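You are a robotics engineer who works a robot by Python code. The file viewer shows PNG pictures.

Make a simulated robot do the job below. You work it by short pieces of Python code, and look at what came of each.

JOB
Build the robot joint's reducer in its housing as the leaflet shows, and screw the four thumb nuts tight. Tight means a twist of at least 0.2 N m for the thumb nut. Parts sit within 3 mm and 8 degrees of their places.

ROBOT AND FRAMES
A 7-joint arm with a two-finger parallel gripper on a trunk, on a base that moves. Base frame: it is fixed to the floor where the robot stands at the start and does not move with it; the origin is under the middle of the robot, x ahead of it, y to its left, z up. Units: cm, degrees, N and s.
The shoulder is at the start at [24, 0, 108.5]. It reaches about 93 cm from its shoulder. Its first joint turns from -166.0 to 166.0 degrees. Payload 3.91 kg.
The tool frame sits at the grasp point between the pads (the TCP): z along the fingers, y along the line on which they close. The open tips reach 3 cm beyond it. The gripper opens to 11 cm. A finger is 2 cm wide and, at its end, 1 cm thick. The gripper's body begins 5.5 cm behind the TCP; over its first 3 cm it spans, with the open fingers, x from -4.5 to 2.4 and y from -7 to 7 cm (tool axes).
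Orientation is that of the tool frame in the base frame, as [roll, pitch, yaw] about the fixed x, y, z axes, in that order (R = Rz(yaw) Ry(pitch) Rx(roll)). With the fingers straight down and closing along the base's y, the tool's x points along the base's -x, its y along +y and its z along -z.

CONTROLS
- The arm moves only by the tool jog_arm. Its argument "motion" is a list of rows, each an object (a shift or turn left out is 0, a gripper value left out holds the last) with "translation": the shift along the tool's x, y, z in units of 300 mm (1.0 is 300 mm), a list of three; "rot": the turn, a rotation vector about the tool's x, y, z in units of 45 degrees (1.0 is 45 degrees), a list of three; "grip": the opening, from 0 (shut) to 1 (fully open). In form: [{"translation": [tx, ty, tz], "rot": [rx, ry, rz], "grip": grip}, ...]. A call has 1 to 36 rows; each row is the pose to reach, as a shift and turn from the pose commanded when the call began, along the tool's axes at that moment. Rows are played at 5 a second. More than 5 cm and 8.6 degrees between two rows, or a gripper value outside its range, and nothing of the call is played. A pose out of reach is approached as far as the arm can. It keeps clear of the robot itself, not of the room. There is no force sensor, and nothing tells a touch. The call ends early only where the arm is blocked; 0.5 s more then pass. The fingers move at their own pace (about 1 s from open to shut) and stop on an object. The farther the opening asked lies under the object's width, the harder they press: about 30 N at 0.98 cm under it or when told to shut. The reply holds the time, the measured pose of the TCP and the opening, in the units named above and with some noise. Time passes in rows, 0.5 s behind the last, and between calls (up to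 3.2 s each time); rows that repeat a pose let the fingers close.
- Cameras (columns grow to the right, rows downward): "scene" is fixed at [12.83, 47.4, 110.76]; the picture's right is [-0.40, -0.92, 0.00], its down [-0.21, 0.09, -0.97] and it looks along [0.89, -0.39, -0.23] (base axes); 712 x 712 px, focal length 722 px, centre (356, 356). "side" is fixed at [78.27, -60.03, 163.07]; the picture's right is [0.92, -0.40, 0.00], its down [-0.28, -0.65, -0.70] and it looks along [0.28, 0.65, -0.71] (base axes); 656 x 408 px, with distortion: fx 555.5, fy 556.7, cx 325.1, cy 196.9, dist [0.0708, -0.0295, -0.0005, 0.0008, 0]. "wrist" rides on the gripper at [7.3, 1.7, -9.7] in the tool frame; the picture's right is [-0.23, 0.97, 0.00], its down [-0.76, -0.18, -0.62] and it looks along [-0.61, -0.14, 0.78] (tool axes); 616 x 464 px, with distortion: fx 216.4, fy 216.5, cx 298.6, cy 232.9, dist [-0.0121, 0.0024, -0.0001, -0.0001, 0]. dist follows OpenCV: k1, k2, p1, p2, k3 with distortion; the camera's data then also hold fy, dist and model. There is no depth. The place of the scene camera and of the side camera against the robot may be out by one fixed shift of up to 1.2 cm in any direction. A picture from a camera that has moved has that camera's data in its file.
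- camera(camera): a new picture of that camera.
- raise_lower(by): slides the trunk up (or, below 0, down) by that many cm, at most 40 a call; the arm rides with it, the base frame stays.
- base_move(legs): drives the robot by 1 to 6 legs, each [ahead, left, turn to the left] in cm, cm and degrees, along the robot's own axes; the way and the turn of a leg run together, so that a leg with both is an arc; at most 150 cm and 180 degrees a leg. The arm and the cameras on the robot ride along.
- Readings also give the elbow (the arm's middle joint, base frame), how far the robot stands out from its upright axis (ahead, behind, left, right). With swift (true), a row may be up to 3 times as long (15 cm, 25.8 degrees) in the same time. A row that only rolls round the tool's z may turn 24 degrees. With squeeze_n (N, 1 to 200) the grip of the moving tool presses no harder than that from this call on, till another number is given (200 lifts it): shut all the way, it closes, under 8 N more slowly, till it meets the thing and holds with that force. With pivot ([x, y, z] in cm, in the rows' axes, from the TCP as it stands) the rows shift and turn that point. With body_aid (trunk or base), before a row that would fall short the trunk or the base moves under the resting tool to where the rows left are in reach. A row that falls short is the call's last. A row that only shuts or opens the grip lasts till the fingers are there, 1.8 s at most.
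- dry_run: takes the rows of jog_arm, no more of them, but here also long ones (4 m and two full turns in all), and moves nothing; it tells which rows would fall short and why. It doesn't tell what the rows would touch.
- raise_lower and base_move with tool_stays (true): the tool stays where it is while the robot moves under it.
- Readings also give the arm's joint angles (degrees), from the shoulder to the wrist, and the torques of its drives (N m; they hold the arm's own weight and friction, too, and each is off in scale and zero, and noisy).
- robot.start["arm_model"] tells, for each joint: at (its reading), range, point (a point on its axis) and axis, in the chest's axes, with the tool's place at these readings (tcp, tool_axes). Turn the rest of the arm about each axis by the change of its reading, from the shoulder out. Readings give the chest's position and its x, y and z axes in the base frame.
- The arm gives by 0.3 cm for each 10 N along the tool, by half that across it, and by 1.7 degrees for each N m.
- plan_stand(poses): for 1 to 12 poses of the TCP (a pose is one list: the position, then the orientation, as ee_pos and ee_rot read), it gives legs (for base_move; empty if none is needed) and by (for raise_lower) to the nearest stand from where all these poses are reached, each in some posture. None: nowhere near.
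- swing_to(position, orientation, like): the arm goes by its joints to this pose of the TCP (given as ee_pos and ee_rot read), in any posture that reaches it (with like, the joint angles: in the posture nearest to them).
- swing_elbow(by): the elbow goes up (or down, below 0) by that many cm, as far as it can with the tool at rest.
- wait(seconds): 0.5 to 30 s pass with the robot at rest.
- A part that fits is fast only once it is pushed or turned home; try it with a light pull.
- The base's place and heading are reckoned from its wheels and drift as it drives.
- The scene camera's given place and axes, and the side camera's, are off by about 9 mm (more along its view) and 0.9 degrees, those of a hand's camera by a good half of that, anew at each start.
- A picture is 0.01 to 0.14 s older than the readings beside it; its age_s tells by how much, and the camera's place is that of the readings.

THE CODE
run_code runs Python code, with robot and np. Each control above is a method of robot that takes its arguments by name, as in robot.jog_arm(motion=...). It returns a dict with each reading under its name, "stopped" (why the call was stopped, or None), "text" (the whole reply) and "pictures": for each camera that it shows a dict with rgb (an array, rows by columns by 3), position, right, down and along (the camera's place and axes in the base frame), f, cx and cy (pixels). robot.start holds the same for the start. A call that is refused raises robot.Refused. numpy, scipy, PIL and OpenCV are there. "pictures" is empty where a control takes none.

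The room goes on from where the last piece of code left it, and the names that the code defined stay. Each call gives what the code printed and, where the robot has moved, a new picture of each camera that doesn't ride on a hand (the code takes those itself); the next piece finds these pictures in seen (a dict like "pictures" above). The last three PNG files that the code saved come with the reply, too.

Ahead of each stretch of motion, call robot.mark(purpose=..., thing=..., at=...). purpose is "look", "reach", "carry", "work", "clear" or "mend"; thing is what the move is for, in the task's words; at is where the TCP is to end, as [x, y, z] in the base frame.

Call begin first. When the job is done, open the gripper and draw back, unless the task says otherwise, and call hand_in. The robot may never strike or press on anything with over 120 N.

Request:
begin()

```text
The code runs in /workdir/runs/start0.
time_s: 0.0
ee_pos: [49.95, 24.19, 109.69]
ee_rot: [-179.9, 0.0, -179.9]
opening: 11.01
joint angles: [23.9, 109.4, -64.2, 121.1, -59.7, 100.4, -75.5]
joint torques: [-0.11, 14.14, 7.85, -1.6, -0.02, 0.19, 0.0]
elbow: [56.15, -10.74, 121.95]
trunk travel left (down, up): [-60.0, 8.2]
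robot x, y, heading: [0.12, -0.08, -0.1]
stands out: [63.1, 34.0, 34.0, 34.0]
chest position: [13.92, -0.02, 108.53]
chest axes: [[1.0, 0.0, 0.0], [0.0, 1.0, 0.0], [0.0, 0.0, 1.0]]
at 0 s; pictures: scene, side
```

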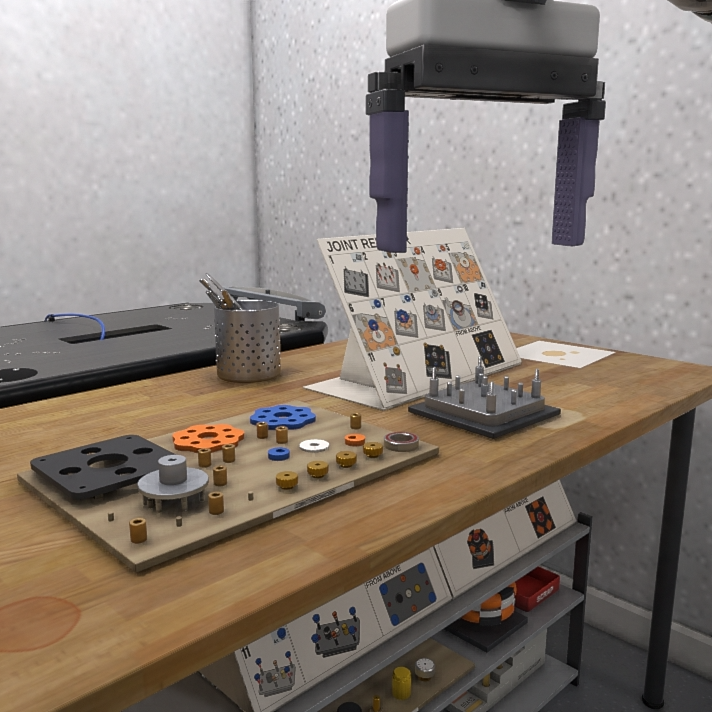

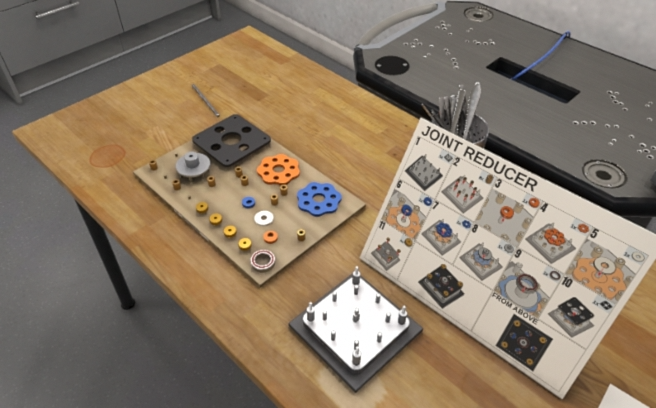

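```python
import os, json
from PIL import Image
print(os.getcwd(), os.listdir('.'))
s=robot.start
for k,v in s.items():
    if k!='pictures': print(k, v)
for k,p in s['pictures'].items():
    print(k,{a:(b if a!='rgb' else b.shape) for a,b in p.items()})
w=robot.camera(camera='wrist')
print(w.keys())
p=w['pictures']['wrist']
print({a:(b if a!='rgb' else b.shape) for a,b in p.items()})
def crop(rgb,box,sc,name):
    im=Image.fromarray(rgb).crop(box); im=im.resize((int(im.width*sc),int(im.height*sc)),Image.LANCZOS); im.save(name)
Image.fromarray(p['rgb']).save('w.png')
crop(s['pictures']['side']['rgb'],(350,110,656,408),4,'a.png')
crop(s['pictures']['scene']['rgb'],(300,220,580,450),4,'b.png')
```

```text
/workdir/runs/start0 ['now.json', '.link', '.new', '.mark', '.shown', 'printed.txt', 'pics']
stopped None
text time_s: 0.0
ee_pos: [49.95, 24.19, 109.69]
ee_rot: [-179.9, 0.0, -179.9]
opening: 11.01
joint angles: [23.9, 109.4, -64.2, 121.1, -59.7, 100.4, -75.5]
joint torques: [-0.11, 14.14, 7.85, -1.6, -0.02, 0.19, 0.0]
elbow: [56.15, -10.74, 121.95]
trunk travel left (down, up): [-60.0, 8.2]
robot x, y, heading: [0.12, -0.08, -0.1]
stands out: [63.1, 34.0, 34.0, 34.0]
chest position: [13.92, -0.02, 108.53]
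chest axes: [[1.0, 0.0, 0.0], [0.0, 1.0, 0.0], [0.0, 0.0, 1.0]]
time_s 0.0
ee_pos [49.95, 24.19, 109.69]
ee_rot [-179.9, 0.0, -179.9]
opening 11.01
joint angles [23.9, 109.4, -64.2, 121.1, -59.7, 100.4, -75.5]
joint torques [-0.11, 14.14, 7.85, -1.6, -0.02, 0.19, 0.0]
elbow [56.15, -10.74, 121.95]
trunk travel left (down, up) [-60.0, 8.2]
robot x, y, heading [0.12, -0.08, -0.1]
stands out [63.1, 34.0, 34.0, 34.0]
chest position [13.92, -0.02, 108.53]
chest axes [[1.0, 0.0, 0.0], [0.0, 1.0, 0.0], [0.0, 0.0, 1.0]]
arm_model {'at': [23.89, 109.35, -64.16, 121.07, -59.73, 100.4, -75.5], 'range': [[-164.0, 164.0], [-66.0, 124.0], [-147.0, 147.0], [2.0, 147.0], [-164.0, 164.0], [-115.0, 115.0], [-172.0, 172.0]], 'point': [[10.0, 0.0, 10.0], [10.0, 0.0, 0.0], [19.32, -4.13, 3.58], [41.88, -10.65, 13.38], [42.07, 0.77, 17.22], [36.05, 24.08, 21.65], [36.05, 24.09, 14.65]], 'axis': [[0.0, 0.0, -1.0], [-0.405, -0.9143, 0.0], [0.8627, -0.3821, 0.3314], [-0.4492, -0.2777, 0.8492], [-0.246, 0.9522, 0.1812], [-0.9682, -0.2501, -0.0004], [0.0002, 0.0007, -1.0]], 'slides': [False, False, False, False, False, False, False], 'tcp': [36.05, 24.1, 1.15], 'tool_axes': [[-1.0, 0.0003, -0.0002], [0.0003, 1.0, 0.0007], [0.0002, 0.0007, -1.0]]}
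scene {'position': array([ 12.83,  47.4 , 110.76]), 'right': array([-0.3964, -0.9181,  0.    ]), 'down': array([-0.2142,  0.0925, -0.9724]), 'along': array([ 0.8928, -0.3854, -0.2333]), 'f': 722.0, 'cx': 356.0, 'cy': 356.0, 'age_s': 0.11, 'rgb': (712, 712, 3)}
wrist {'position': array([ 42.68,  25.71, 119.25]), 'right': array([2.269e-01, 9.739e-01, 3.000e-04]), 'down': array([ 0.7619, -0.1777,  0.6228]), 'along': array([ 0.6066, -0.141 , -0.7823]), 'f': 216.4, 'cx': 298.6, 'cy': 232.9, 'fy': 216.5, 'dist': array([-0.0121,  0.0024, -0.0001, -0.0001,  0.    ]), 'model': 'radial', 'age_s': 0.112, 'rgb': (464, 616, 3)}
side {'position': array([ 78.27, -60.03, 163.07]), 'right': array([ 0.917 , -0.3988,  0.    ]), 'down': array([-0.2831, -0.6509, -0.7044]), 'along': array([ 0.2809,  0.646 , -0.7098]), 'f': 555.5, 'cx': 325.1, 'cy': 196.9, 'fy': 556.7, 'dist': array([ 0.0708, -0.0295, -0.0005,  0.0008,  0.    ]), 'model': 'radial', 'age_s': 0.096, 'rgb': (408, 656, 3)}
dict_keys(['stopped', 'text', 'taken', 'pictures'])
{'position': array([ 42.68,  25.71, 119.25]), 'right': array([2.269e-01, 9.739e-01, 3.000e-04]), 'down': array([ 0.7619, -0.1777,  0.6228]), 'along': array([ 0.6066, -0.141 , -0.7823]), 'f': 216.4, 'cx': 298.6, 'cy': 232.9, 'fy': 216.5, 'dist': array([-0.0121,  0.0024, -0.0001, -0.0001,  0.    ]), 'model': 'radial', 'age_s': 0.112, 'rgb': (464, 616, 3)}
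at 0 s; pictures: w.png, a.png, b.png
```

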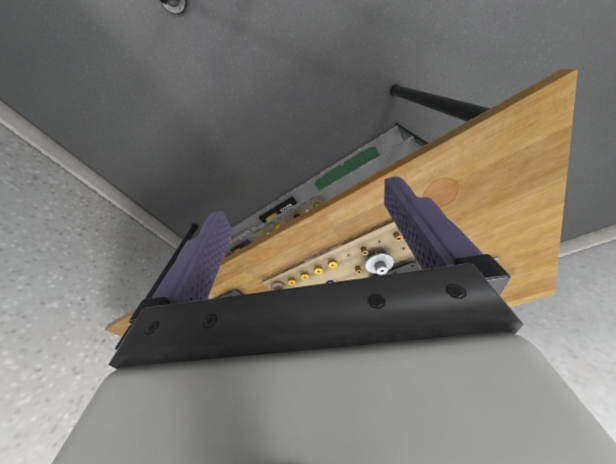

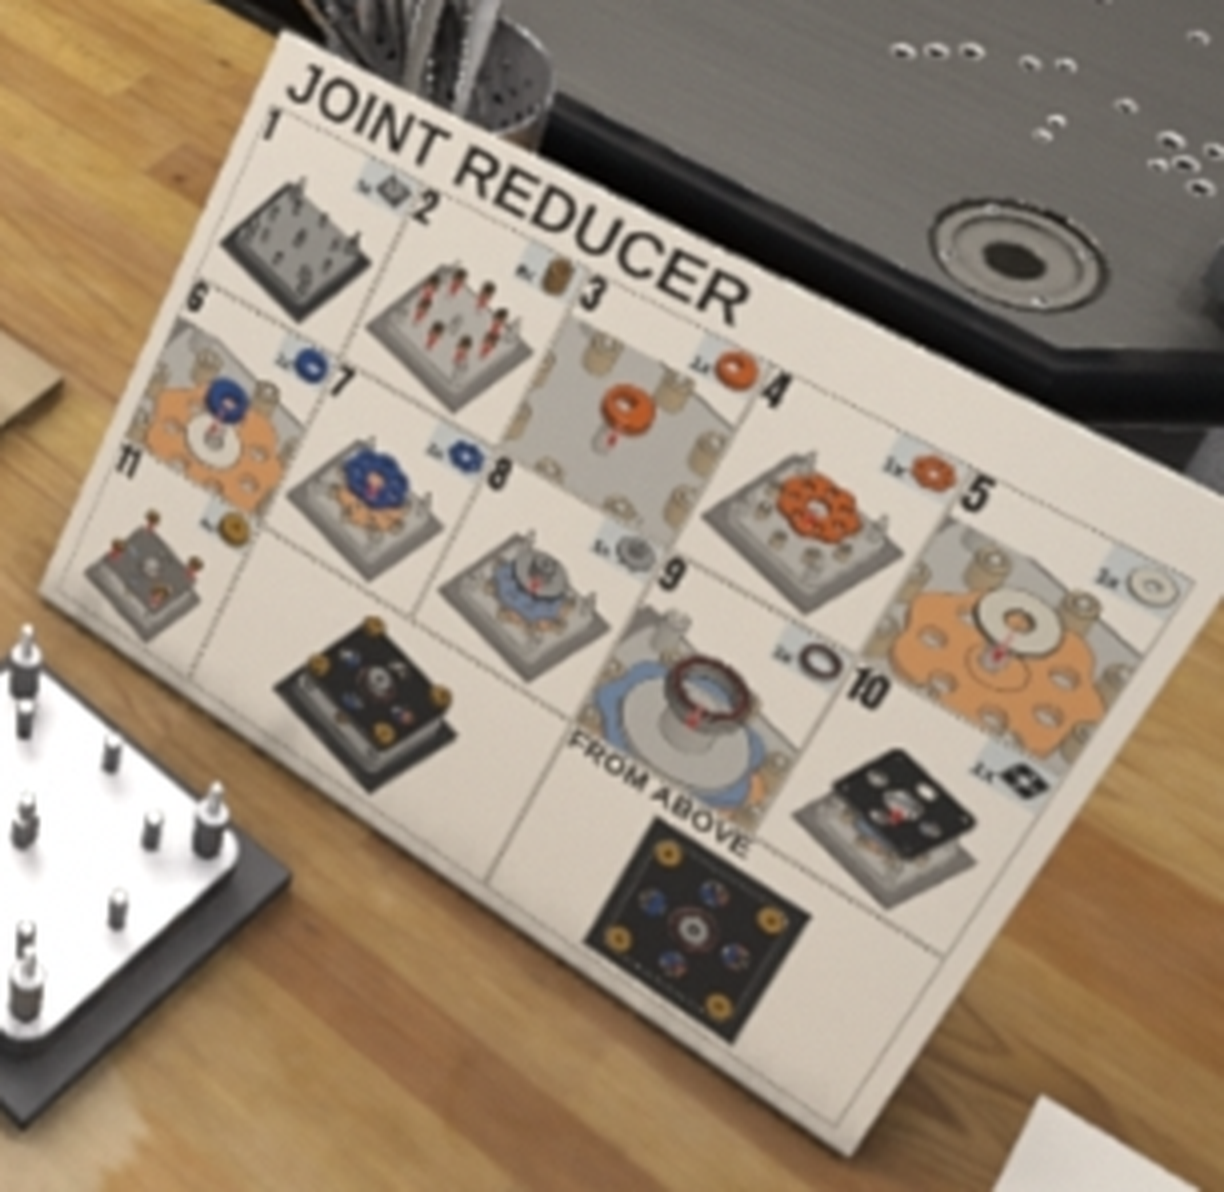

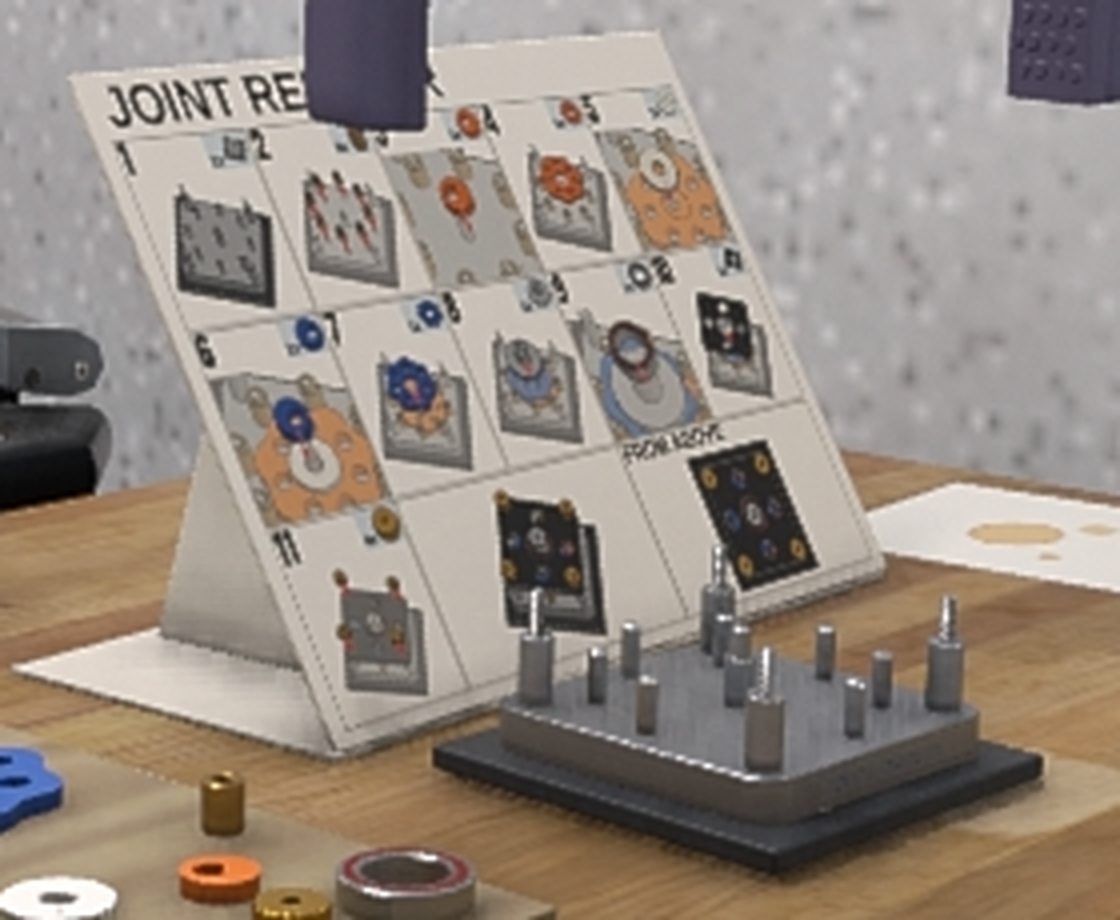

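```python
import cv2, time
def avg(cam,n=8):
    acc=None
    for i in range(n):
        p=robot.camera(camera=cam)['pictures'][cam]
        acc=p['rgb'].astype(np.float32) if acc is None else acc+p['rgb']
    q=dict(p); q['rgb']=np.clip(acc/n+0.5,0,255).astype(np.uint8); return q
t=time.time()
SC0=avg('scene',12); SD0=avg('side',12)
print(time.time()-t)
r=robot.camera(camera='side'); print(r['text'], r['taken'])
crop(SC0['rgb'],(10,390,260,590),5,'a.png')
crop(SC0['rgb'],(220,380,460,530),5,'b.png')
crop(SD0['rgb'],(125,100,375,295),5,'c.png')
print(open('now.json').read()[:1500]); print(os.listdir('pics'))
```

```text
20.24379825592041
taken 
{"scene": "pics/001_scene", "side": "pics/001_side"}
['001_scene.png', '025_side.png', '019_side.png', '009_scene.png', '000_scene.png', '013_scene.png', '010_scene.png', '014_scene.json', '011_scene.png', '006_scene.png', '025_side.json', '009_scene.json', '018_side.png', '007_scene.png', '015_side.png', '011_scene.json', '022_side.json', '017_side.png', '015_side.json', '000_wrist.json', '000_scene.json', '020_side.png', '020_side.json', '001_side.png', '001_side.json', '005_scene.png', '027_side.png', '013_scene.json', '016_side.json', '005_scene.json', '003_scene.json', '014_scene.png', '023_side.json', '003_scene.png', '000_wrist.png', '021_side.json', '002_wrist.png', '027_side.json', '021_side.png', '022_side.png', '006_scene.json', '016_side.png', '018_side.json', '026_side.png', '007_scene.json', '002_wrist.json', '008_scene.png', '017_side.json', '024_side.png', '024_side.json', '004_scene.json', '023_side.png', '010_scene.json', '012_scene.png', '000_side.json', '004_scene.png', '019_side.json', '008_scene.json', '026_side.json', '001_scene.json', '000_side.png', '012_scene.json']
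at 0 s; pictures: a.png, b.png, c.png
```

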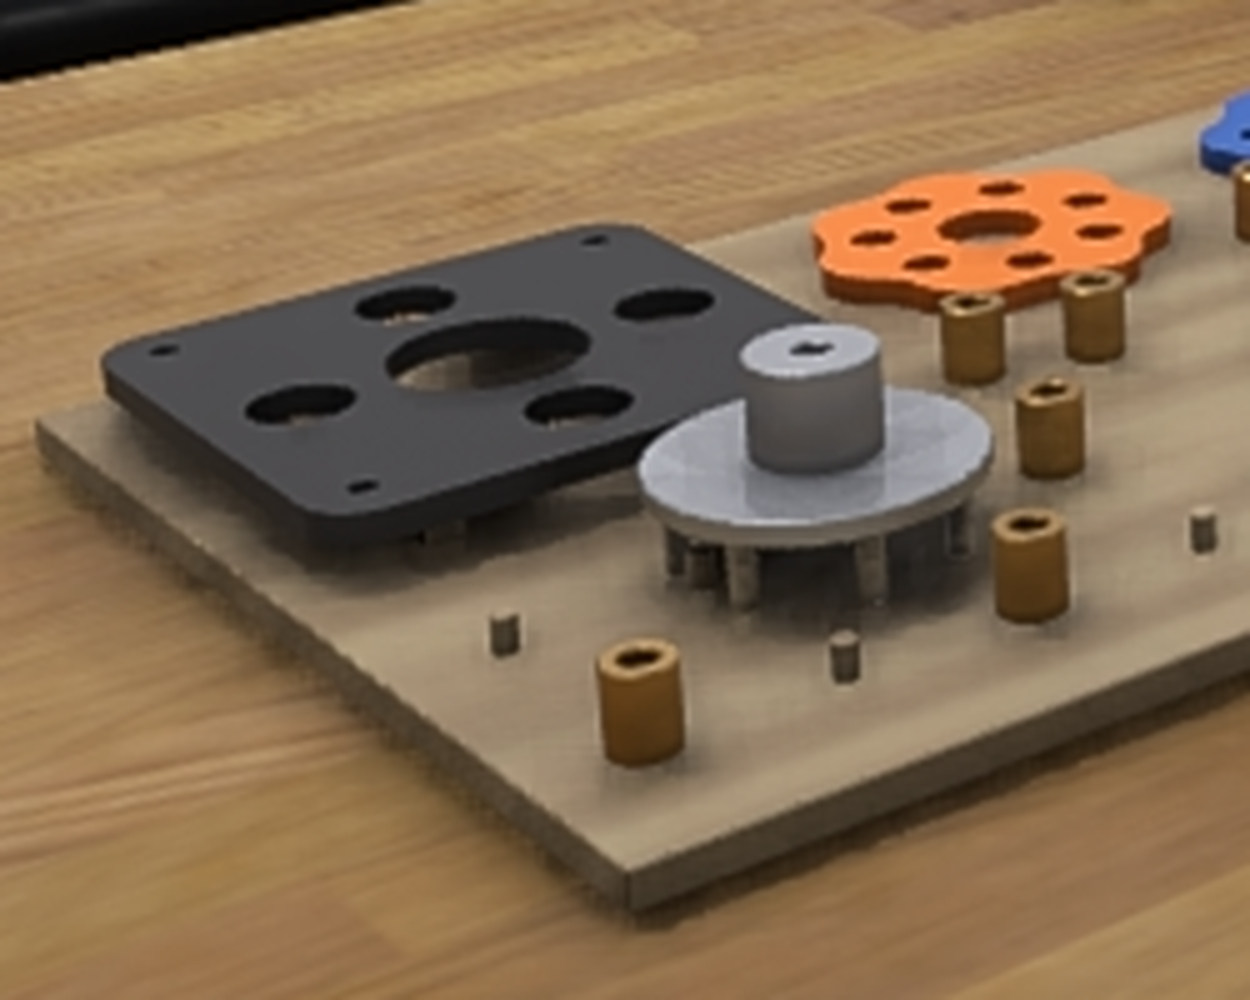

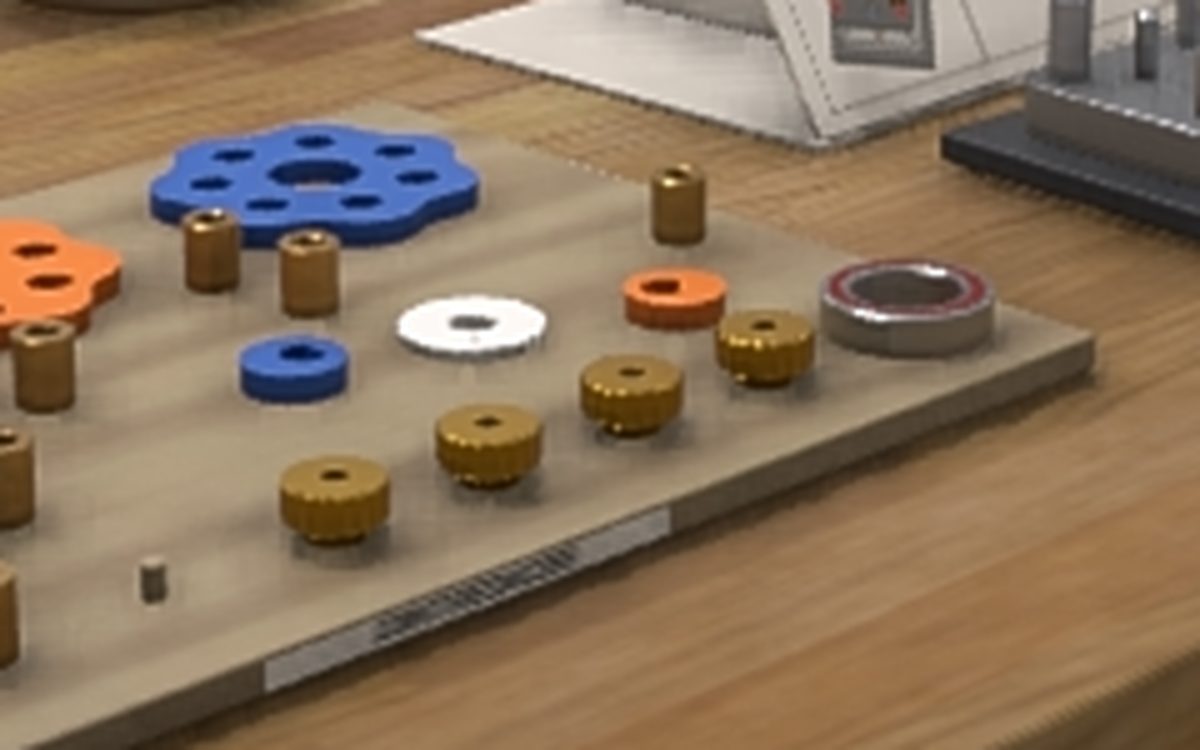

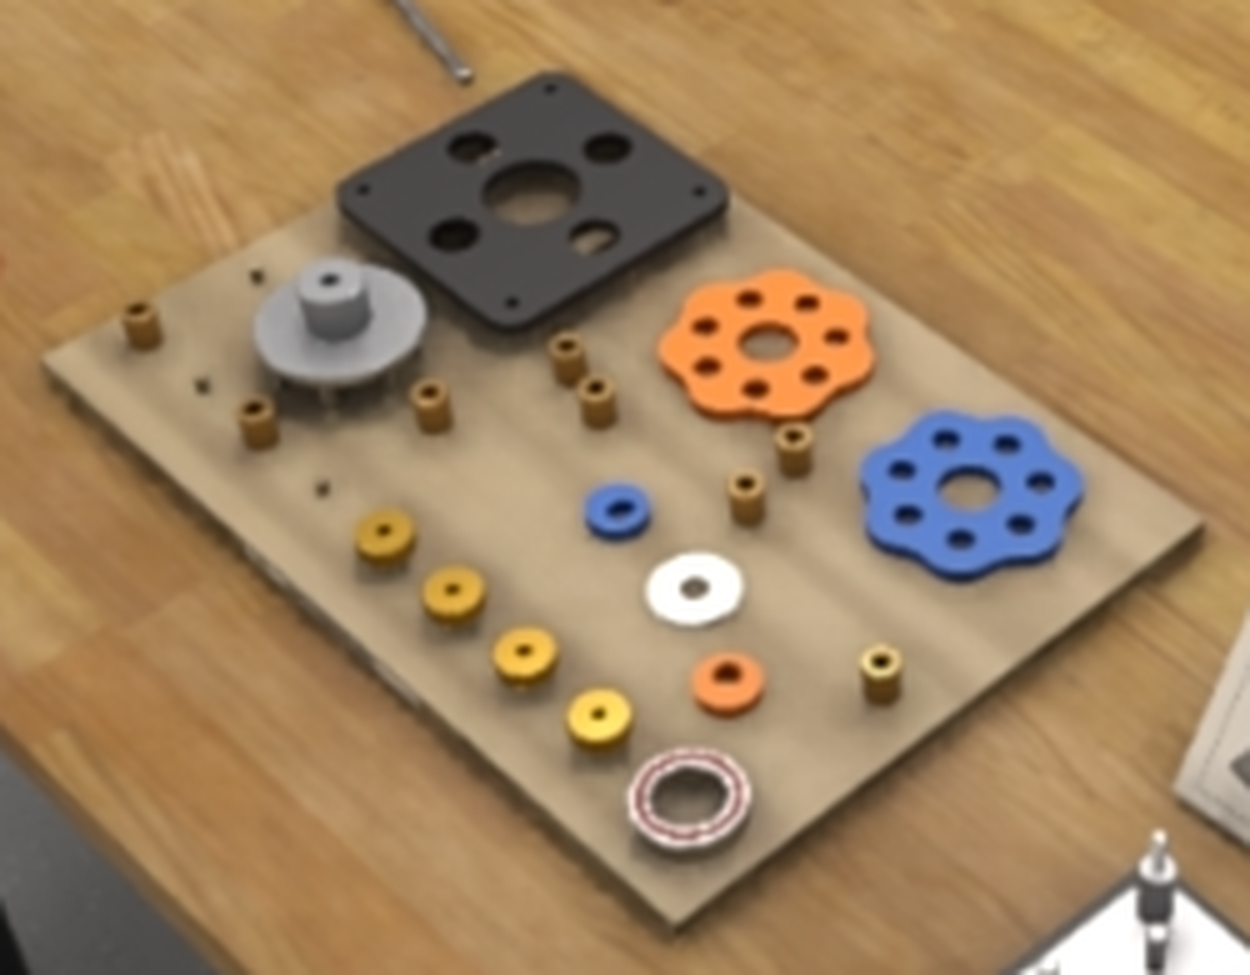

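```python
crop(SC0['rgb'],(400,345,570,445),7,'a.png')
crop(SD0['rgb'],(280,255,430,400),8,'b.png')
from scipy.spatial.transform import Rotation as Rot
from scipy.optimize import least_squares
def K_of(c):
    return np.array([[c['f'],0,c['cx']],[0,c.get('fy',c['f']),c['cy']],[0,0,1.]]), np.array(c.get('dist',np.zeros(5)),float)
def Rc(c):
    R=np.array([c['right'],c['down'],c['along']],float).T
    u,_,vt=np.linalg.svd(R); return u@vt
def ray(c,uv):
    K,d=K_of(c); n=cv2.undistortPoints(np.array(uv,float).reshape(-1,1,2),K,d).reshape(-1,2)
    v=np.c_[n,np.ones(len(n))]@Rc(c).T
    v/=np.linalg.norm(v,axis=1,keepdims=True)
    return v[0] if np.ndim(uv)==1 else v
def proj(c,P):
    P=np.array(P,float); one=P.ndim==1; P=P.reshape(-1,3)
    X=(P-np.array(c['position']))@Rc(c); K,d=K_of(c)
    x=X[:,0]/X[:,2]; y=X[:,1]/X[:,2]; r2=x*x+y*y
    k=1+d[0]*r2+d[1]*r2*r2+d[4]*r2**3
    xd=x*k+2*d[2]*x*y+d[3]*(r2+2*x*x); yd=y*k+d[2]*(r2+2*y*y)+2*d[3]*x*y
    o=np.c_[K[0,0]*xd+K[0,2],K[1,1]*yd+K[1,2]]
    return o[0] if one else o
def tri(obs):
    A=np.zeros((3,3)); b=np.zeros(3)
    for c,uv in obs:
        v=ray(c,uv); M=np.eye(3)-np.outer(v,v); A+=M; b+=M@np.array(c['position'])
    P=np.linalg.solve(A,b)
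    return P,[np.round(proj(c,P)-np.array(uv),1) for c,uv in obs]
def onz(c,uv,z):
    v=ray(c,uv); p=np.array(c['position'])
    if v.ndim==1: return p+v*(z-p[2])/v[2]
    return p+v*((z-p[2])/v[:,2])[:,None]
def A_(x,y): return (10+x/5-.5,390+y/5-.5)
def B_(x,y): return (220+x/5-.5,380+y/5-.5)
def C_(x,y): return (125+x/5-.5,100+y/5-.5)
pts={'cov_c':(A_(487,355),C_(531,192)),'cov_h1':(A_(163,350),C_(549,89)),'cov_h2':(A_(594,240),C_(699,191)),'cov_h3':(A_(363,486),C_(363,189)),
'hub':(A_(811,348),C_(329,280)),'odisc':(A_(990,226),C_(768,341)),'bdisc':(B_(315,173),C_(968,487)),
'r1':(A_(638,657),C_(138,311)),'r2':(A_(1029,523),C_(255,408)),'r3':(A_(1049,389),C_(429,392)),'r4':(A_(971,302),C_(566,345)),'r5':(A_(1091,280),C_(596,387)),
'r6':(B_(210,217),C_(793,436)),'r7':(B_(308,239),C_(745,483)),'r8':(B_(678,172),C_(880,661)),
'bcam':(B_(294,354),C_(617,508)),'wash':(B_(472,322),C_(694,587)),'ocam':(B_(675,287),C_(727,679)),'bear':(B_(908,286),C_(689,796)),
'n1':(B_(334,474),C_(383,530)),'n2':(B_(488,421),C_(452,589)),'n3':(B_(631,372),C_(524,651)),'n4':(B_(764,325),C_(598,713)),
'bc1':(A_(628,875),C_(42,360)),'bc2':(B_(1093,335),C_(676,922)),'bc3':(B_(375,102),C_(1203,522))}
np.set_printoptions(precision=2,suppress=True,linewidth=160)
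P0={}
for k,(a,b) in pts.items():
    P,e=tri([(SC0,a),(SD0,b)]); P0[k]=P; print(k,P,e)
```

```text
cov_c [98.62 42.89 78.99] [array([-2.4, -2.6]), array([-0.1,  1.8])]
cov_h1 [101.71  49.96  79.13] [array([-2.5, -2.9]), array([-0. ,  1.8])]
cov_h2 [105.89  39.67  79.04] [array([-2.4, -2.7]), array([-0.1,  2. ])]
cov_h3 [91.39 46.04 79.12] [array([-2.7, -2.9]), array([-0.1,  1.8])]
hub [87.99 36.87 82.04] [array([-2.3, -2.4]), array([-0.2,  1.6])]
odisc [105.55  29.51  78.08] [array([-2.4, -2.5]), array([-0.2,  2. ])]
bdisc [110.25  17.45  77.99] [array([-2.1, -2.2]), array([-0.3,  2.1])]
r1 [80.02 41.58 79.27] [array([-2. , -2.1]), array([-0.1,  1.2])]
r2 [83.35 33.28 79.21] [array([-2.2, -2.1]), array([-0.2,  1.5])]
r3 [90.5  31.24 79.22] [array([-2.1, -2.1]), array([-0.2,  1.6])]
r4 [96.88 31.73 79.22] [array([-2.2, -2.3]), array([-0.2,  1.7])]
r5 [97.28 28.65 79.18] [array([-2.1, -2.2]), array([-0.2,  1.7])]
r6 [104.13  22.33  79.16] [array([-2., -2.]), array([-0.3,  1.8])]
r7 [101.25  20.45  79.18] [array([-2., -2.]), array([-0.3,  1.8])]
r8 [102.83   8.98  79.07] [array([-1.9, -1.7]), array([-0.4,  1.8])]
bcam [96.1  22.44 77.97] [array([-1.8, -1.8]), array([-0.3,  1.5])]
wash [97.67 17.12 77.54] [array([-2.1, -2. ]), array([-0.4,  1.8])]
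ocam [97.16 11.52 77.88] [array([-2.1, -1.9]), array([-0.4,  1.8])]
bear [93.77  6.24 78.24] [array([-2. , -1.6]), array([-0.5,  1.7])]
n1 [86.59 24.44 78.7 ] [array([-1.9, -1.8]), array([-0.3,  1.4])]
n2 [88.32 20.07 78.64] [array([-1.9, -1.7]), array([-0.3,  1.5])]
n3 [90.06 15.69 78.58] [array([-1.9, -1.6]), array([-0.4,  1.5])]
n4 [91.77 11.34 78.59] [array([-2. , -1.7]), array([-0.4,  1.7])]
bc1 [75.46 42.46 77.21] [array([-2.2, -2.2]), array([-0.2,  1.3])]
bc2 [91.62  1.8  76.92] [array([-2. , -1.5]), array([-0.5,  1.7])]
bc3 [119.15  12.54  77.  ] [array([-1.4, -1.4]), array([-0.2,  1.5])]
at 0 s; pictures: a.png, b.png
```

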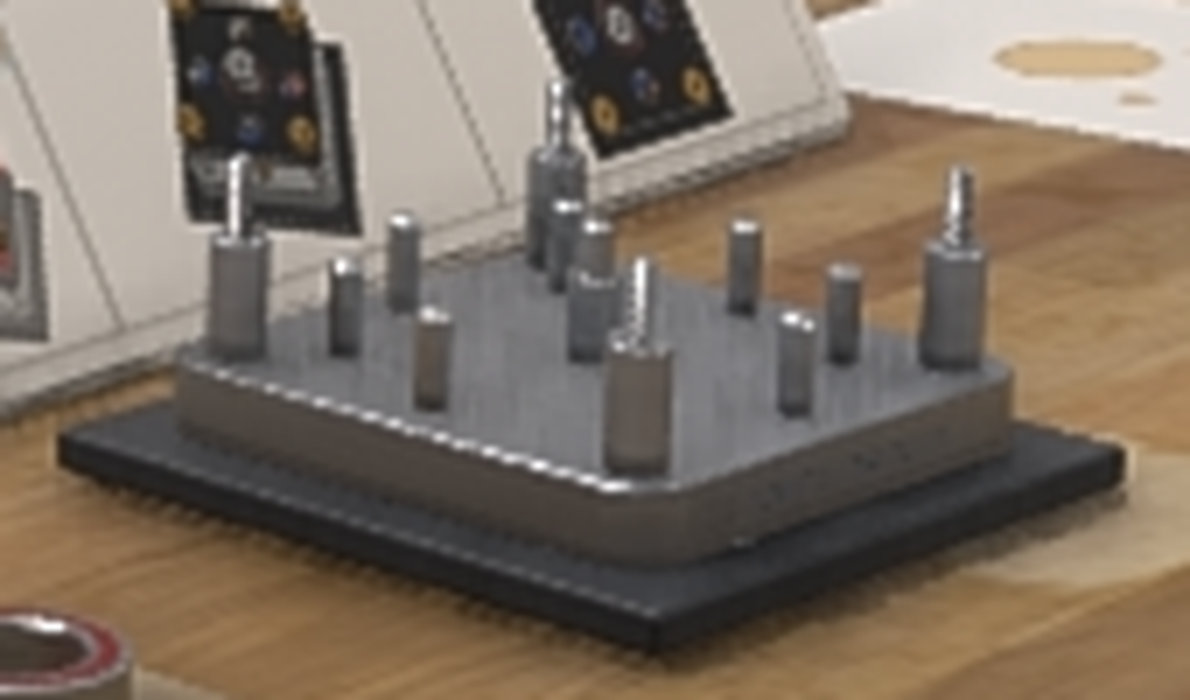

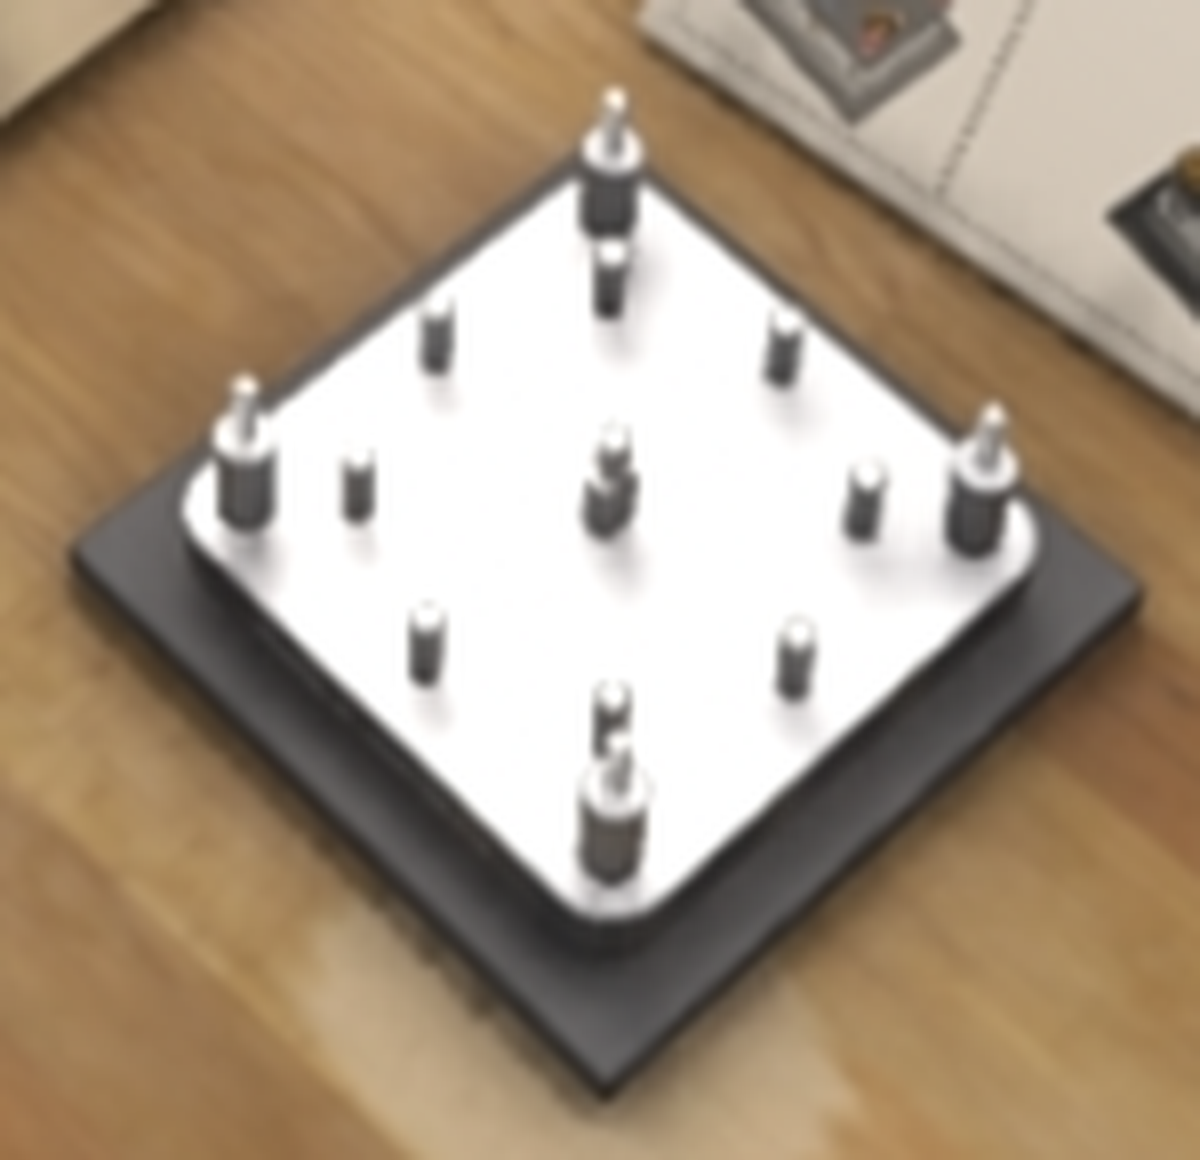

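```python
def D_(x,y): return (400+x/7-.5,345+y/7-.5)
def E_(x,y): return (280+x/8-.5,255+y/8-.5)
pts2={'stA':(D_(238,157),E_(614,98)),'stB':(D_(558,82),E_(994,413)),'stC':(D_(961,168),E_(619,741)),'stD':(D_(640,262),E_(244,385)),
'shaft':(D_(596,224),E_(614,436)),
'pA':(D_(346,262),E_(609,251)),'pAB':(D_(403,216),E_(787,320)),'pB':(D_(566,203),E_(868,472)),'pBC':(D_(745,223),E_(798,632)),'pC':(D_(843,268),E_(613,694)),'pCD':(D_(797,317),E_(427,615)),'pDA':(D_(433,313),E_(437,305)),
'fxA':(D_(57,436),E_(608,135)),'fxD':(D_(655,622),E_(72,551)),'fxC':(D_(1127,449),E_(604,1078)),
'lf_bl':((300+340/4,220+752/4),(350+42/4,110+592/4)),'lf_tl':((300+70/4,220+75/4),(350+282/4,110+30/4)),'lf_br':((300+885/4,220+572/4),(350+850/4,110+1155/4))}
for k,(a,b) in pts2.items():
    P,e=tri([(SC0,a),(SD0,b)]); P0[k]=P; print(k,P,e)
for uv in [(14,131),(246,25),(285,407),(150,272)]: print('side',uv,onz(SD0,uv,76.2))
for uv in [(0,682),(711,385),(400,511)]: print('scene',uv,onz(SC0,uv,76.2))
print('leg',onz(SD0,(127,306),0),onz(SC0,(655,705),0))
W0=s['pictures']['wrist']
for uv in [(577,70),(556,293),(104,330)]: print('wr',uv,onz(W0,uv,76.2))
print(onz(W0,(392,89),0))
```

```text
stA [107.63  -6.25  83.3 ] [array([-2. , -1.7]), array([-0.5,  2.2])]
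stB [111.34 -16.87  83.21] [array([-2.3, -1.7]), array([-0.7,  2.7])]
stC [100.8  -20.51  83.17] [array([-2.3, -1.5]), array([-0.8,  2.5])]
stD [97.19 -9.81 83.13] [array([-2.1, -1.5]), array([-0.7,  2.2])]
shaft [104.22 -13.37  81.84] [array([-2.2, -1.6]), array([-0.7,  2.4])]
pA [106.55  -8.44  80.92] [array([-2. , -1.6]), array([-0.6,  2.2])]
pAB [109.37 -11.63  80.92] [array([-1.8, -1.4]), array([-0.5,  2.1])]
pB [109.13 -15.8   80.88] [array([-2.2, -1.6]), array([-0.7,  2.5])]
pBC [105.99 -18.59  80.85] [array([-2.1, -1.5]), array([-0.7,  2.4])]
pC [101.84 -18.32  80.85] [array([-2.1, -1.4]), array([-0.7,  2.2])]
pCD [ 99.07 -15.13  80.84] [array([-2.2, -1.5]), array([-0.7,  2.3])]
pDA [102.44  -8.17  80.85] [array([-2.1, -1.6]), array([-0.6,  2.2])]
fxA [109.42  -2.79  76.78] [array([-2.1, -1.7]), array([-0.5,  2.2])]
fxD [93.6  -8.16 76.69] [array([-1.9, -1.3]), array([-0.6,  1.7])]
fxC [ 99.   -24.    76.82] [array([-2.8, -1.6]), array([-1.1,  2.9])]
lf_bl [111.89   0.03  76.27] [array([-2.4, -2.1]), array([-0.6,  2.5])]
lf_tl [125.45   6.03 102.26] [array([-2. , -2.7]), array([-0.2,  3.2])]
lf_br [128.83 -38.13  76.02] [array([-2.8, -1.9]), array([-0.9,  4.2])]
side (14, 131) [51.9  70.11 76.2 ]
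side (246, 25) [120.12  98.55  76.2 ]
side (285, 407) [ 88.03 -21.55  76.2 ]
side (150, 272) [73.51 13.82 76.2 ]
scene (0, 682) [63.79 53.   76.2 ]
scene (711, 385) [100.29 -58.31  76.2 ]
scene (400, 511) [77.14 14.45 76.2 ]
leg [59.4 67.2  0. ] [111.26 -66.13   0.  ]
wr (577, 70) [53.67 69.09 76.2 ]
wr (556, 293) [120.36  95.47  76.2 ]
wr (104, 330) [106.83 -69.42  76.2 ]
[62.12 65.6   0.  ]
at 0 s; pictures: none, as the robot has not moved
```

```python
AM=s['arm_model']
_pt=np.array(AM['point']); _ax=np.array(AM['axis']); _ax/=np.linalg.norm(_ax,axis=1,keepdims=True); _q0=np.array(AM['at']); RNG=np.array(AM['range'])
_Rt=np.array(AM['tool_axes']).T; u_,_,vt_=np.linalg.svd(_Rt); _Rt=u_@vt_
def fk(q,full=False):
    R=np.eye(3); t=np.zeros(3); pts=[]; axs=[]
    for i in range(7):
        pts.append(R@_pt[i]+t); axs.append(R@_ax[i])
        Ri=Rot.from_rotvec(_ax[i]*np.radians(q[i]-_q0[i])).as_matrix()
        t=R@(_pt[i]-Ri@_pt[i])+t; R=R@Ri
    p=R@np.array(AM['tcp'])+t
    return (p,R@_Rt,np.array(pts),np.array(axs)) if full else (p,R@_Rt)
def Rdown(yaw):  # yaw 0: closing along base y, camera on the robot's side
    return Rot.from_euler('z',yaw,degrees=True).as_matrix()@np.diag([-1.,1,-1])
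def ik(p,R,q,n=60):
    q=np.array(q,float)
    for it in range(n):
        pc,Rc_,pts,axs=fk(q,True)
        e=np.r_[p-pc,20*Rot.from_matrix(R@Rc_.T).as_rotvec()]
        if np.linalg.norm(e)<1e-3: break
        if np.linalg.norm(e)>4: e*=4/np.linalg.norm(e)
        J=np.array([np.r_[np.cross(axs[i],pc-pts[i]),20*axs[i]] for i in range(7)]).T
        q+=np.degrees(J.T@np.linalg.solve(J@J.T+0.5*np.eye(6),e))
    return q,np.linalg.norm(e)
hd=21.0; c_,s_=np.cos(np.radians(hd)),np.sin(np.radians(hd))
U=np.array([c_,s_,0]); V=np.array([-s_,c_,0]); Rh=np.c_[U,V,[0,0,1]]
st=31*U-25*V; print(st)
ch=st+13.92*U+np.array([0,0,108.53])
for k in ['r1','r2','r4','r8','cov_c','hub','odisc','bdisc','bcam','ocam','bear','n1','n4','shaft','stA','stB','stC','stD']:
    P=P0[k]+[0,0,2]; q,e=ik(Rh.T@(P-ch),Rdown(0),_q0,200)
    print(k,(Rh.T@P),np.round(q),round(e,3),'elbow',Rh.T@ch+fk(q,True)[2][3])
print(robot.plan_stand(poses=[list(P0[k]+[0,0,2])+[180,0,-159] for k in ['r1','cov_c','bdisc','stB','stC','n4']]))
```

```text
[ 37.9  -12.23   0.  ]
r1 [89.61 10.14 81.27] [   6.   90. -100.  104.  -92.   80.  -82.] 0.001 elbow [ 91.09 -25.46 108.03]
r2 [89.74  1.2  81.21] [  21.   89. -100.  116.  -95.   81.  -84.] 0.0 elbow [ 89.81 -34.51 107.51]
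r4 [101.81  -5.1   81.22] [  27.   86.  -97.  101.  -95.   84. -106.] 0.001 elbow [ 88.4  -38.44 105.85]
r8 [ 99.22 -28.47  81.07] [  62.   82.  -95.  114. -100.   89. -128.] 0.0 elbow [ 74.53 -54.88 102.92]
cov_c [107.44   4.7   80.99] [   9.   86.  -96.   77.  -92.   83. -112.] 0.001 elbow [ 90.94 -27.19 105.93]
hub [95.36  2.89 84.04] [ 18.  90. -96. 105. -91.  84. -93.] 0.0 elbow [ 90.26 -32.73 108.35]
odisc [109.12 -10.27  80.08] [  29.   84.  -96.   88.  -95.   84. -121.] 0.0 elbow [ 87.92 -39.31 104.61]
bdisc [109.18 -23.22  79.99] [  45.   82.  -94.   93.  -98.   86. -132.] 0.0 elbow [ 82.67 -47.65 103.49]
bcam [ 97.76 -13.49  79.97] [  42.   85.  -99.  114.  -98.   84. -107.] 0.0 elbow [ 83.71 -46.56 104.67]
ocam [ 94.84 -24.06  79.88] [  61.   82.  -99.  123. -101.   87. -117.] 0.0 elbow [ 75.33 -54.4  103.23]
bear [ 89.77 -27.78  80.24] [  72.   82. -100.  132. -103.   88. -119.] 0.0 elbow [ 69.42 -57.63 102.7 ]
n1 [89.6  -8.21 80.7 ] [  37.   87. -101.  126.  -98.   83.  -91.] 0.001 elbow [ 85.73 -43.83 106.25]
n4 [ 89.74 -22.3   80.59] [  62.   84. -100.  132. -102.   87. -109.] 0.0 elbow [ 74.56 -55.02 103.87]
shaft [ 92.51 -49.84  83.84] [  91.   75.  -86.  114. -103.   99. -158.] 0.0 elbow [ 58.11 -59.82  99.26]
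stA [ 98.24 -44.41  85.3 ] [  79.   78.  -86.  109. -100.   98. -151.] 0.0 elbow [ 65.38 -58.91 101.49]
stB [ 97.9  -55.65  85.21] [  84.   76.  -82.   97. -103.   99. -168.] 0.0 elbow [ 62.3  -59.51 100.56]
stC [ 86.76 -55.28  85.17] [ 101.   71.  -82.  116. -104.  105. -168.] 0.0 elbow [ 51.84 -59.17  97.04]
stD [ 87.21 -43.99  85.13] [  95.   74.  -87.  129. -101.  102. -148.] 0.0 elbow [ 55.41 -59.86  98.88]
{'stopped': None, 'text': 'legs: [[37.5, 0.0, 0.0]]\nby: 0.0', 'legs': [[37.5, 0.0, 0.0]], 'by': 0.0, 'pictures': {}}
at 0 s; pictures: scene, side
```

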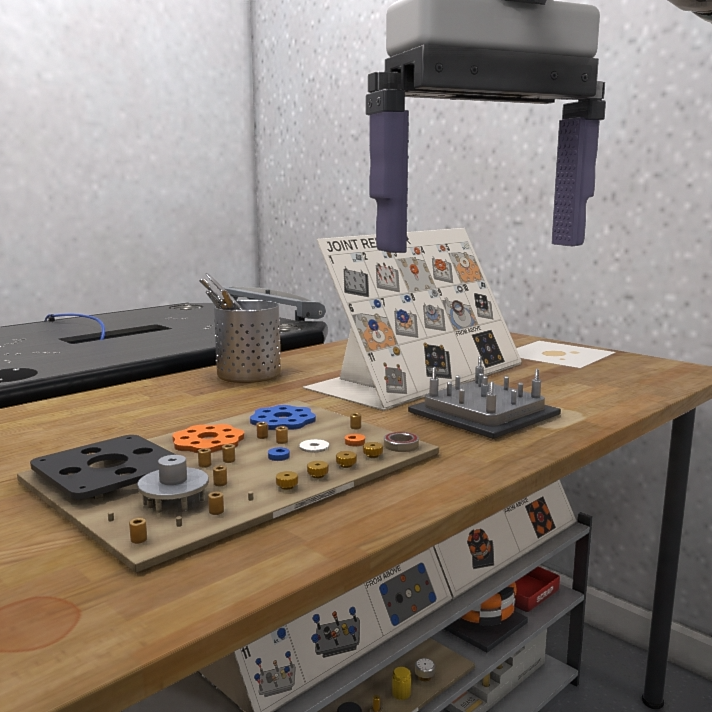

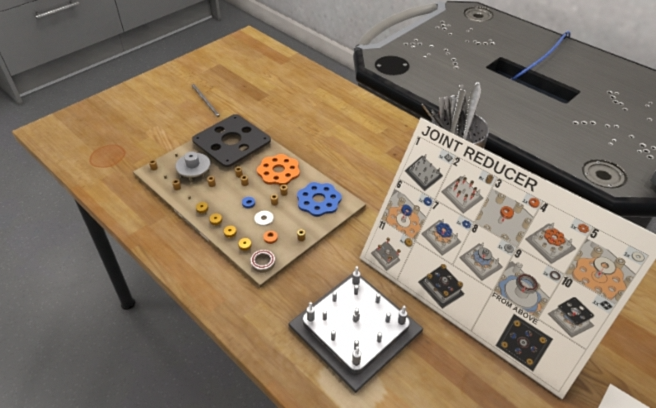

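```python
st=31*U-26*V
th=np.radians(hd)
M=np.array([[np.sin(th)/th,-(1-np.cos(th))/th],[(1-np.cos(th))/th,np.sin(th)/th]])
al=np.linalg.solve(M,st[:2]); print(st,al)
robot.mark(purpose='reach',thing='first roller',at=[float(x) for x in st+50*U+24*V+[0,0,109.7]])
r=robot.base_move(legs=[[float(al[0]),float(al[1]),hd]])
print(r['text']); print(r.keys(), r['pictures'].keys())
p=robot.camera(camera='wrist')['pictures']['wrist']; print({a:b for a,b in p.items() if a!='rgb'})
crop(p['rgb'],(0,0,616,464),2,'w.png')
```

```text
[ 38.26 -13.16   0.  ] [ 35.42 -20.03]
time_s: 2.8
ee_pos: [75.76, 28.67, 109.64]
ee_rot: [-179.9, 0.0, -158.6]
opening: 11.01
joint angles: [23.9, 109.3, -64.2, 121.1, -59.7, 100.4, -75.5]
joint torques: [-0.02, 14.51, 7.98, -1.57, -0.02, 0.13, 0.02]
elbow: [93.63, -1.85, 121.87]
trunk travel left (down, up): [-60.0, 8.2]
robot x, y, heading: [38.15, -12.2, 21.4]
stands out: [63.1, 34.0, 34.0, 34.0]
chest position: [50.92, -7.01, 108.56]
chest axes: [[0.9312, 0.3646, -0.0002], [-0.3646, 0.9312, 0.0001], [0.0002, 0.0, 1.0]]
dict_keys(['stopped', 'text', 'time_s', 'ee_pos', 'ee_rot', 'opening', 'joint angles', 'joint torques', 'elbow', 'trunk travel left (down, up)', 'robot x, y, heading', 'stands out', 'chest position', 'chest axes', 'pictures']) dict_keys([])
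{'position': array([ 68.37,  27.71, 119.28]), 'right': array([-0.14,  0.99,  0.  ]), 'down': array([0.77, 0.11, 0.62]), 'along': array([ 0.62,  0.09, -0.78]), 'f': 216.4, 'cx': 298.6, 'cy': 232.9, 'fy': 216.5, 'dist': array([-0.01,  0.  , -0.  , -0.  ,  0.  ]), 'model': 'radial', 'age_s': 0.12}
at 3 s; pictures: scene, side, w.png
```

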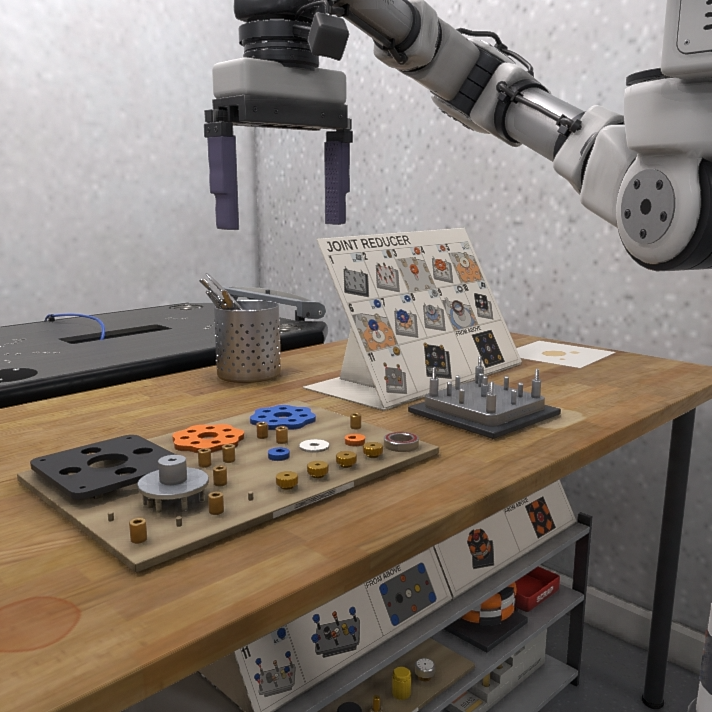

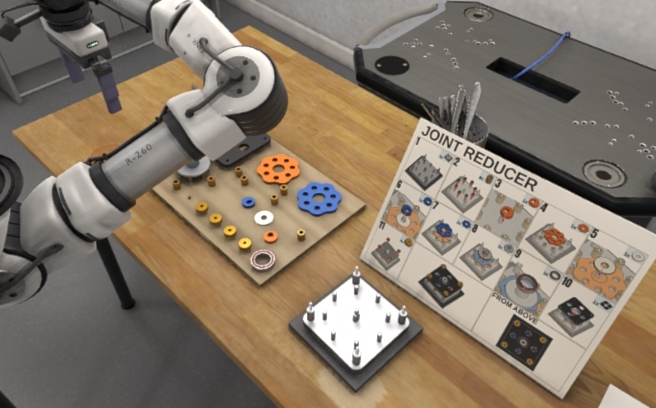

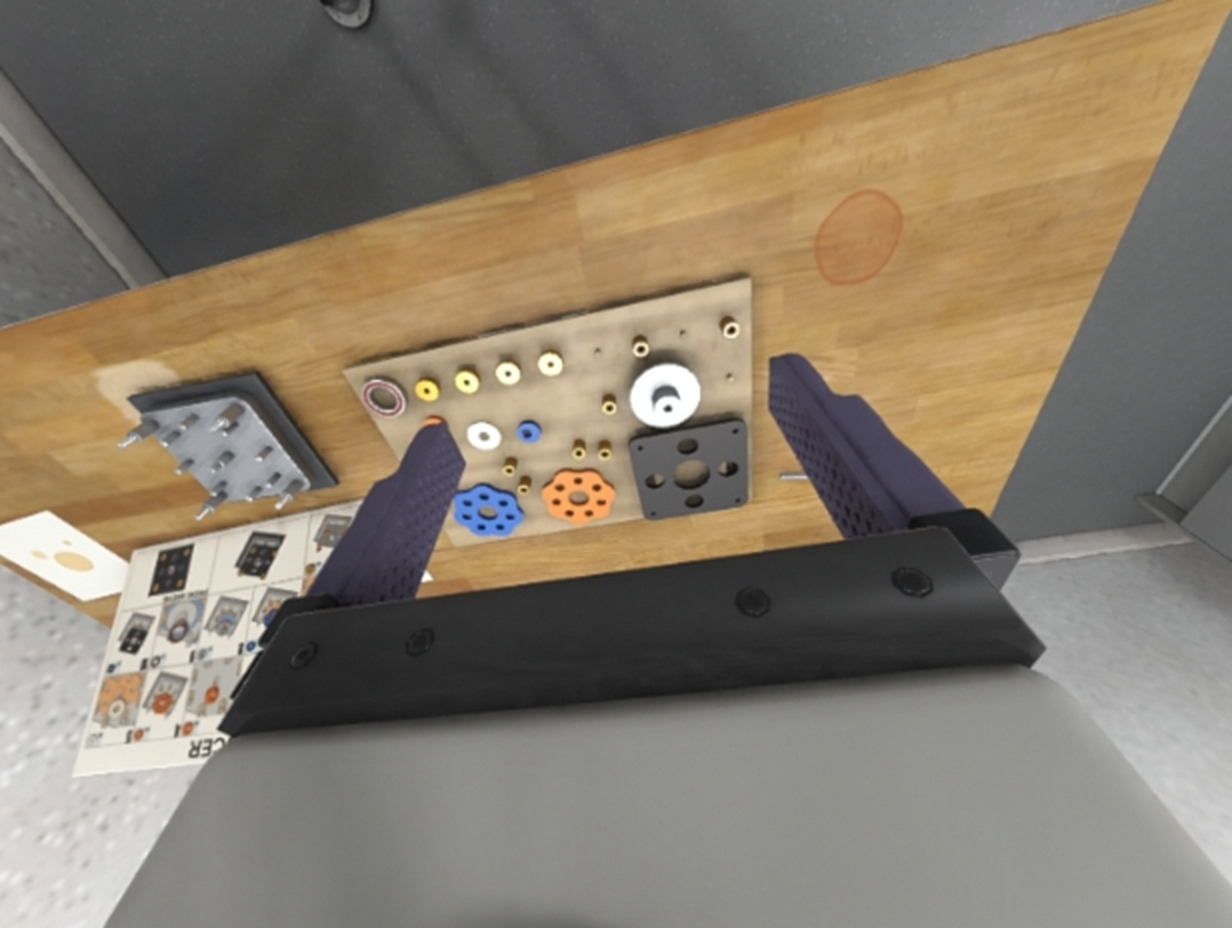

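```python
np.set_printoptions(precision=3,suppress=True,linewidth=170)
last=r
ims=[]
for i in range(5):
    t=time.time(); w=robot.camera(camera='wrist'); p=w['pictures']['wrist']; ims.append(p['rgb'].astype(float))
    print(p['position'],p['right'],p['along'],p['age_s'],time.time()-t)
print([np.std(ims[i]-ims[0]) for i in range(5)])
fs=sorted(f for f in os.listdir('pics') if f.endswith('wrist.json')); print(open('pics/'+fs[-1]).read())
def Ree(r): return Rot.from_euler('xyz',r['ee_rot'],degrees=True).as_matrix()
for rr,pp in [(s,s['pictures']['wrist']),(r,p)]:
    print(Ree(rr).T@(pp['position']-np.array(rr['ee_pos'])), (Ree(rr).T@Rc(pp)).T.ravel())
    pf,Rf=fk(rr['joint angles']); Rch=np.array(rr['chest axes']).T
    print('fk',np.array(rr['chest position'])+Rch@pf, rr['ee_pos'])
d=robot.dry_run(motion=[{'translation':[0,0,0.5]}]); print(d)
```

```text
[ 68.37  27.71 119.28] [-0.144  0.99   0.001] [ 0.617  0.09  -0.781] 0.12 1.0845465660095215
[ 68.37  27.71 119.28] [-0.144  0.99   0.001] [ 0.617  0.09  -0.781] 0.12 0.5802938938140869
[ 68.37  27.71 119.28] [-0.144  0.99   0.001] [ 0.617  0.09  -0.781] 0.12 0.4958217144012451
[ 68.37  27.71 119.28] [-0.144  0.99   0.001] [ 0.617  0.09  -0.781] 0.12 0.5199172496795654
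[ 68.37  27.71 119.28] [-0.144  0.99   0.001] [ 0.617  0.09  -0.781] 0.12 0.5703709125518799
[np.float64(0.0), np.float64(6.4980990592563215), np.float64(6.547409346692576), np.float64(5.292030711354967), np.float64(2.7284220095360943)]
{"position": [68.37, 27.71, 119.28], "right": [-0.1436, 0.9896, 0.0009], "down": [0.7734, 0.1116, 0.6239], "along": [0.6173, 0.0903, -0.7815], "f": 216.4, "cx": 298.6, "cy": 232.9, "fy": 216.5, "dist": [-0.0121, 0.0024, -0.0001, -0.0001, 0], "model": "radial", "age_s": 0.12}
[ 7.267  1.516 -9.563] [-0.229  0.974 -0.002 -0.762 -0.18  -0.623 -0.606 -0.141  0.783]
fk [ 49.955  24.062 109.662] [49.95, 24.19, 109.69]
[ 7.231  1.786 -9.643] [-0.227  0.974 -0.003 -0.761 -0.179 -0.624 -0.608 -0.14   0.782]
fk [ 75.698  28.554 109.662] [75.76, 28.67, 109.64]
{'stopped': None, 'text': 'every row is in reach', 'every row is in reach': '', 'pictures': {}}
at 3 s; pictures: scene, side
```

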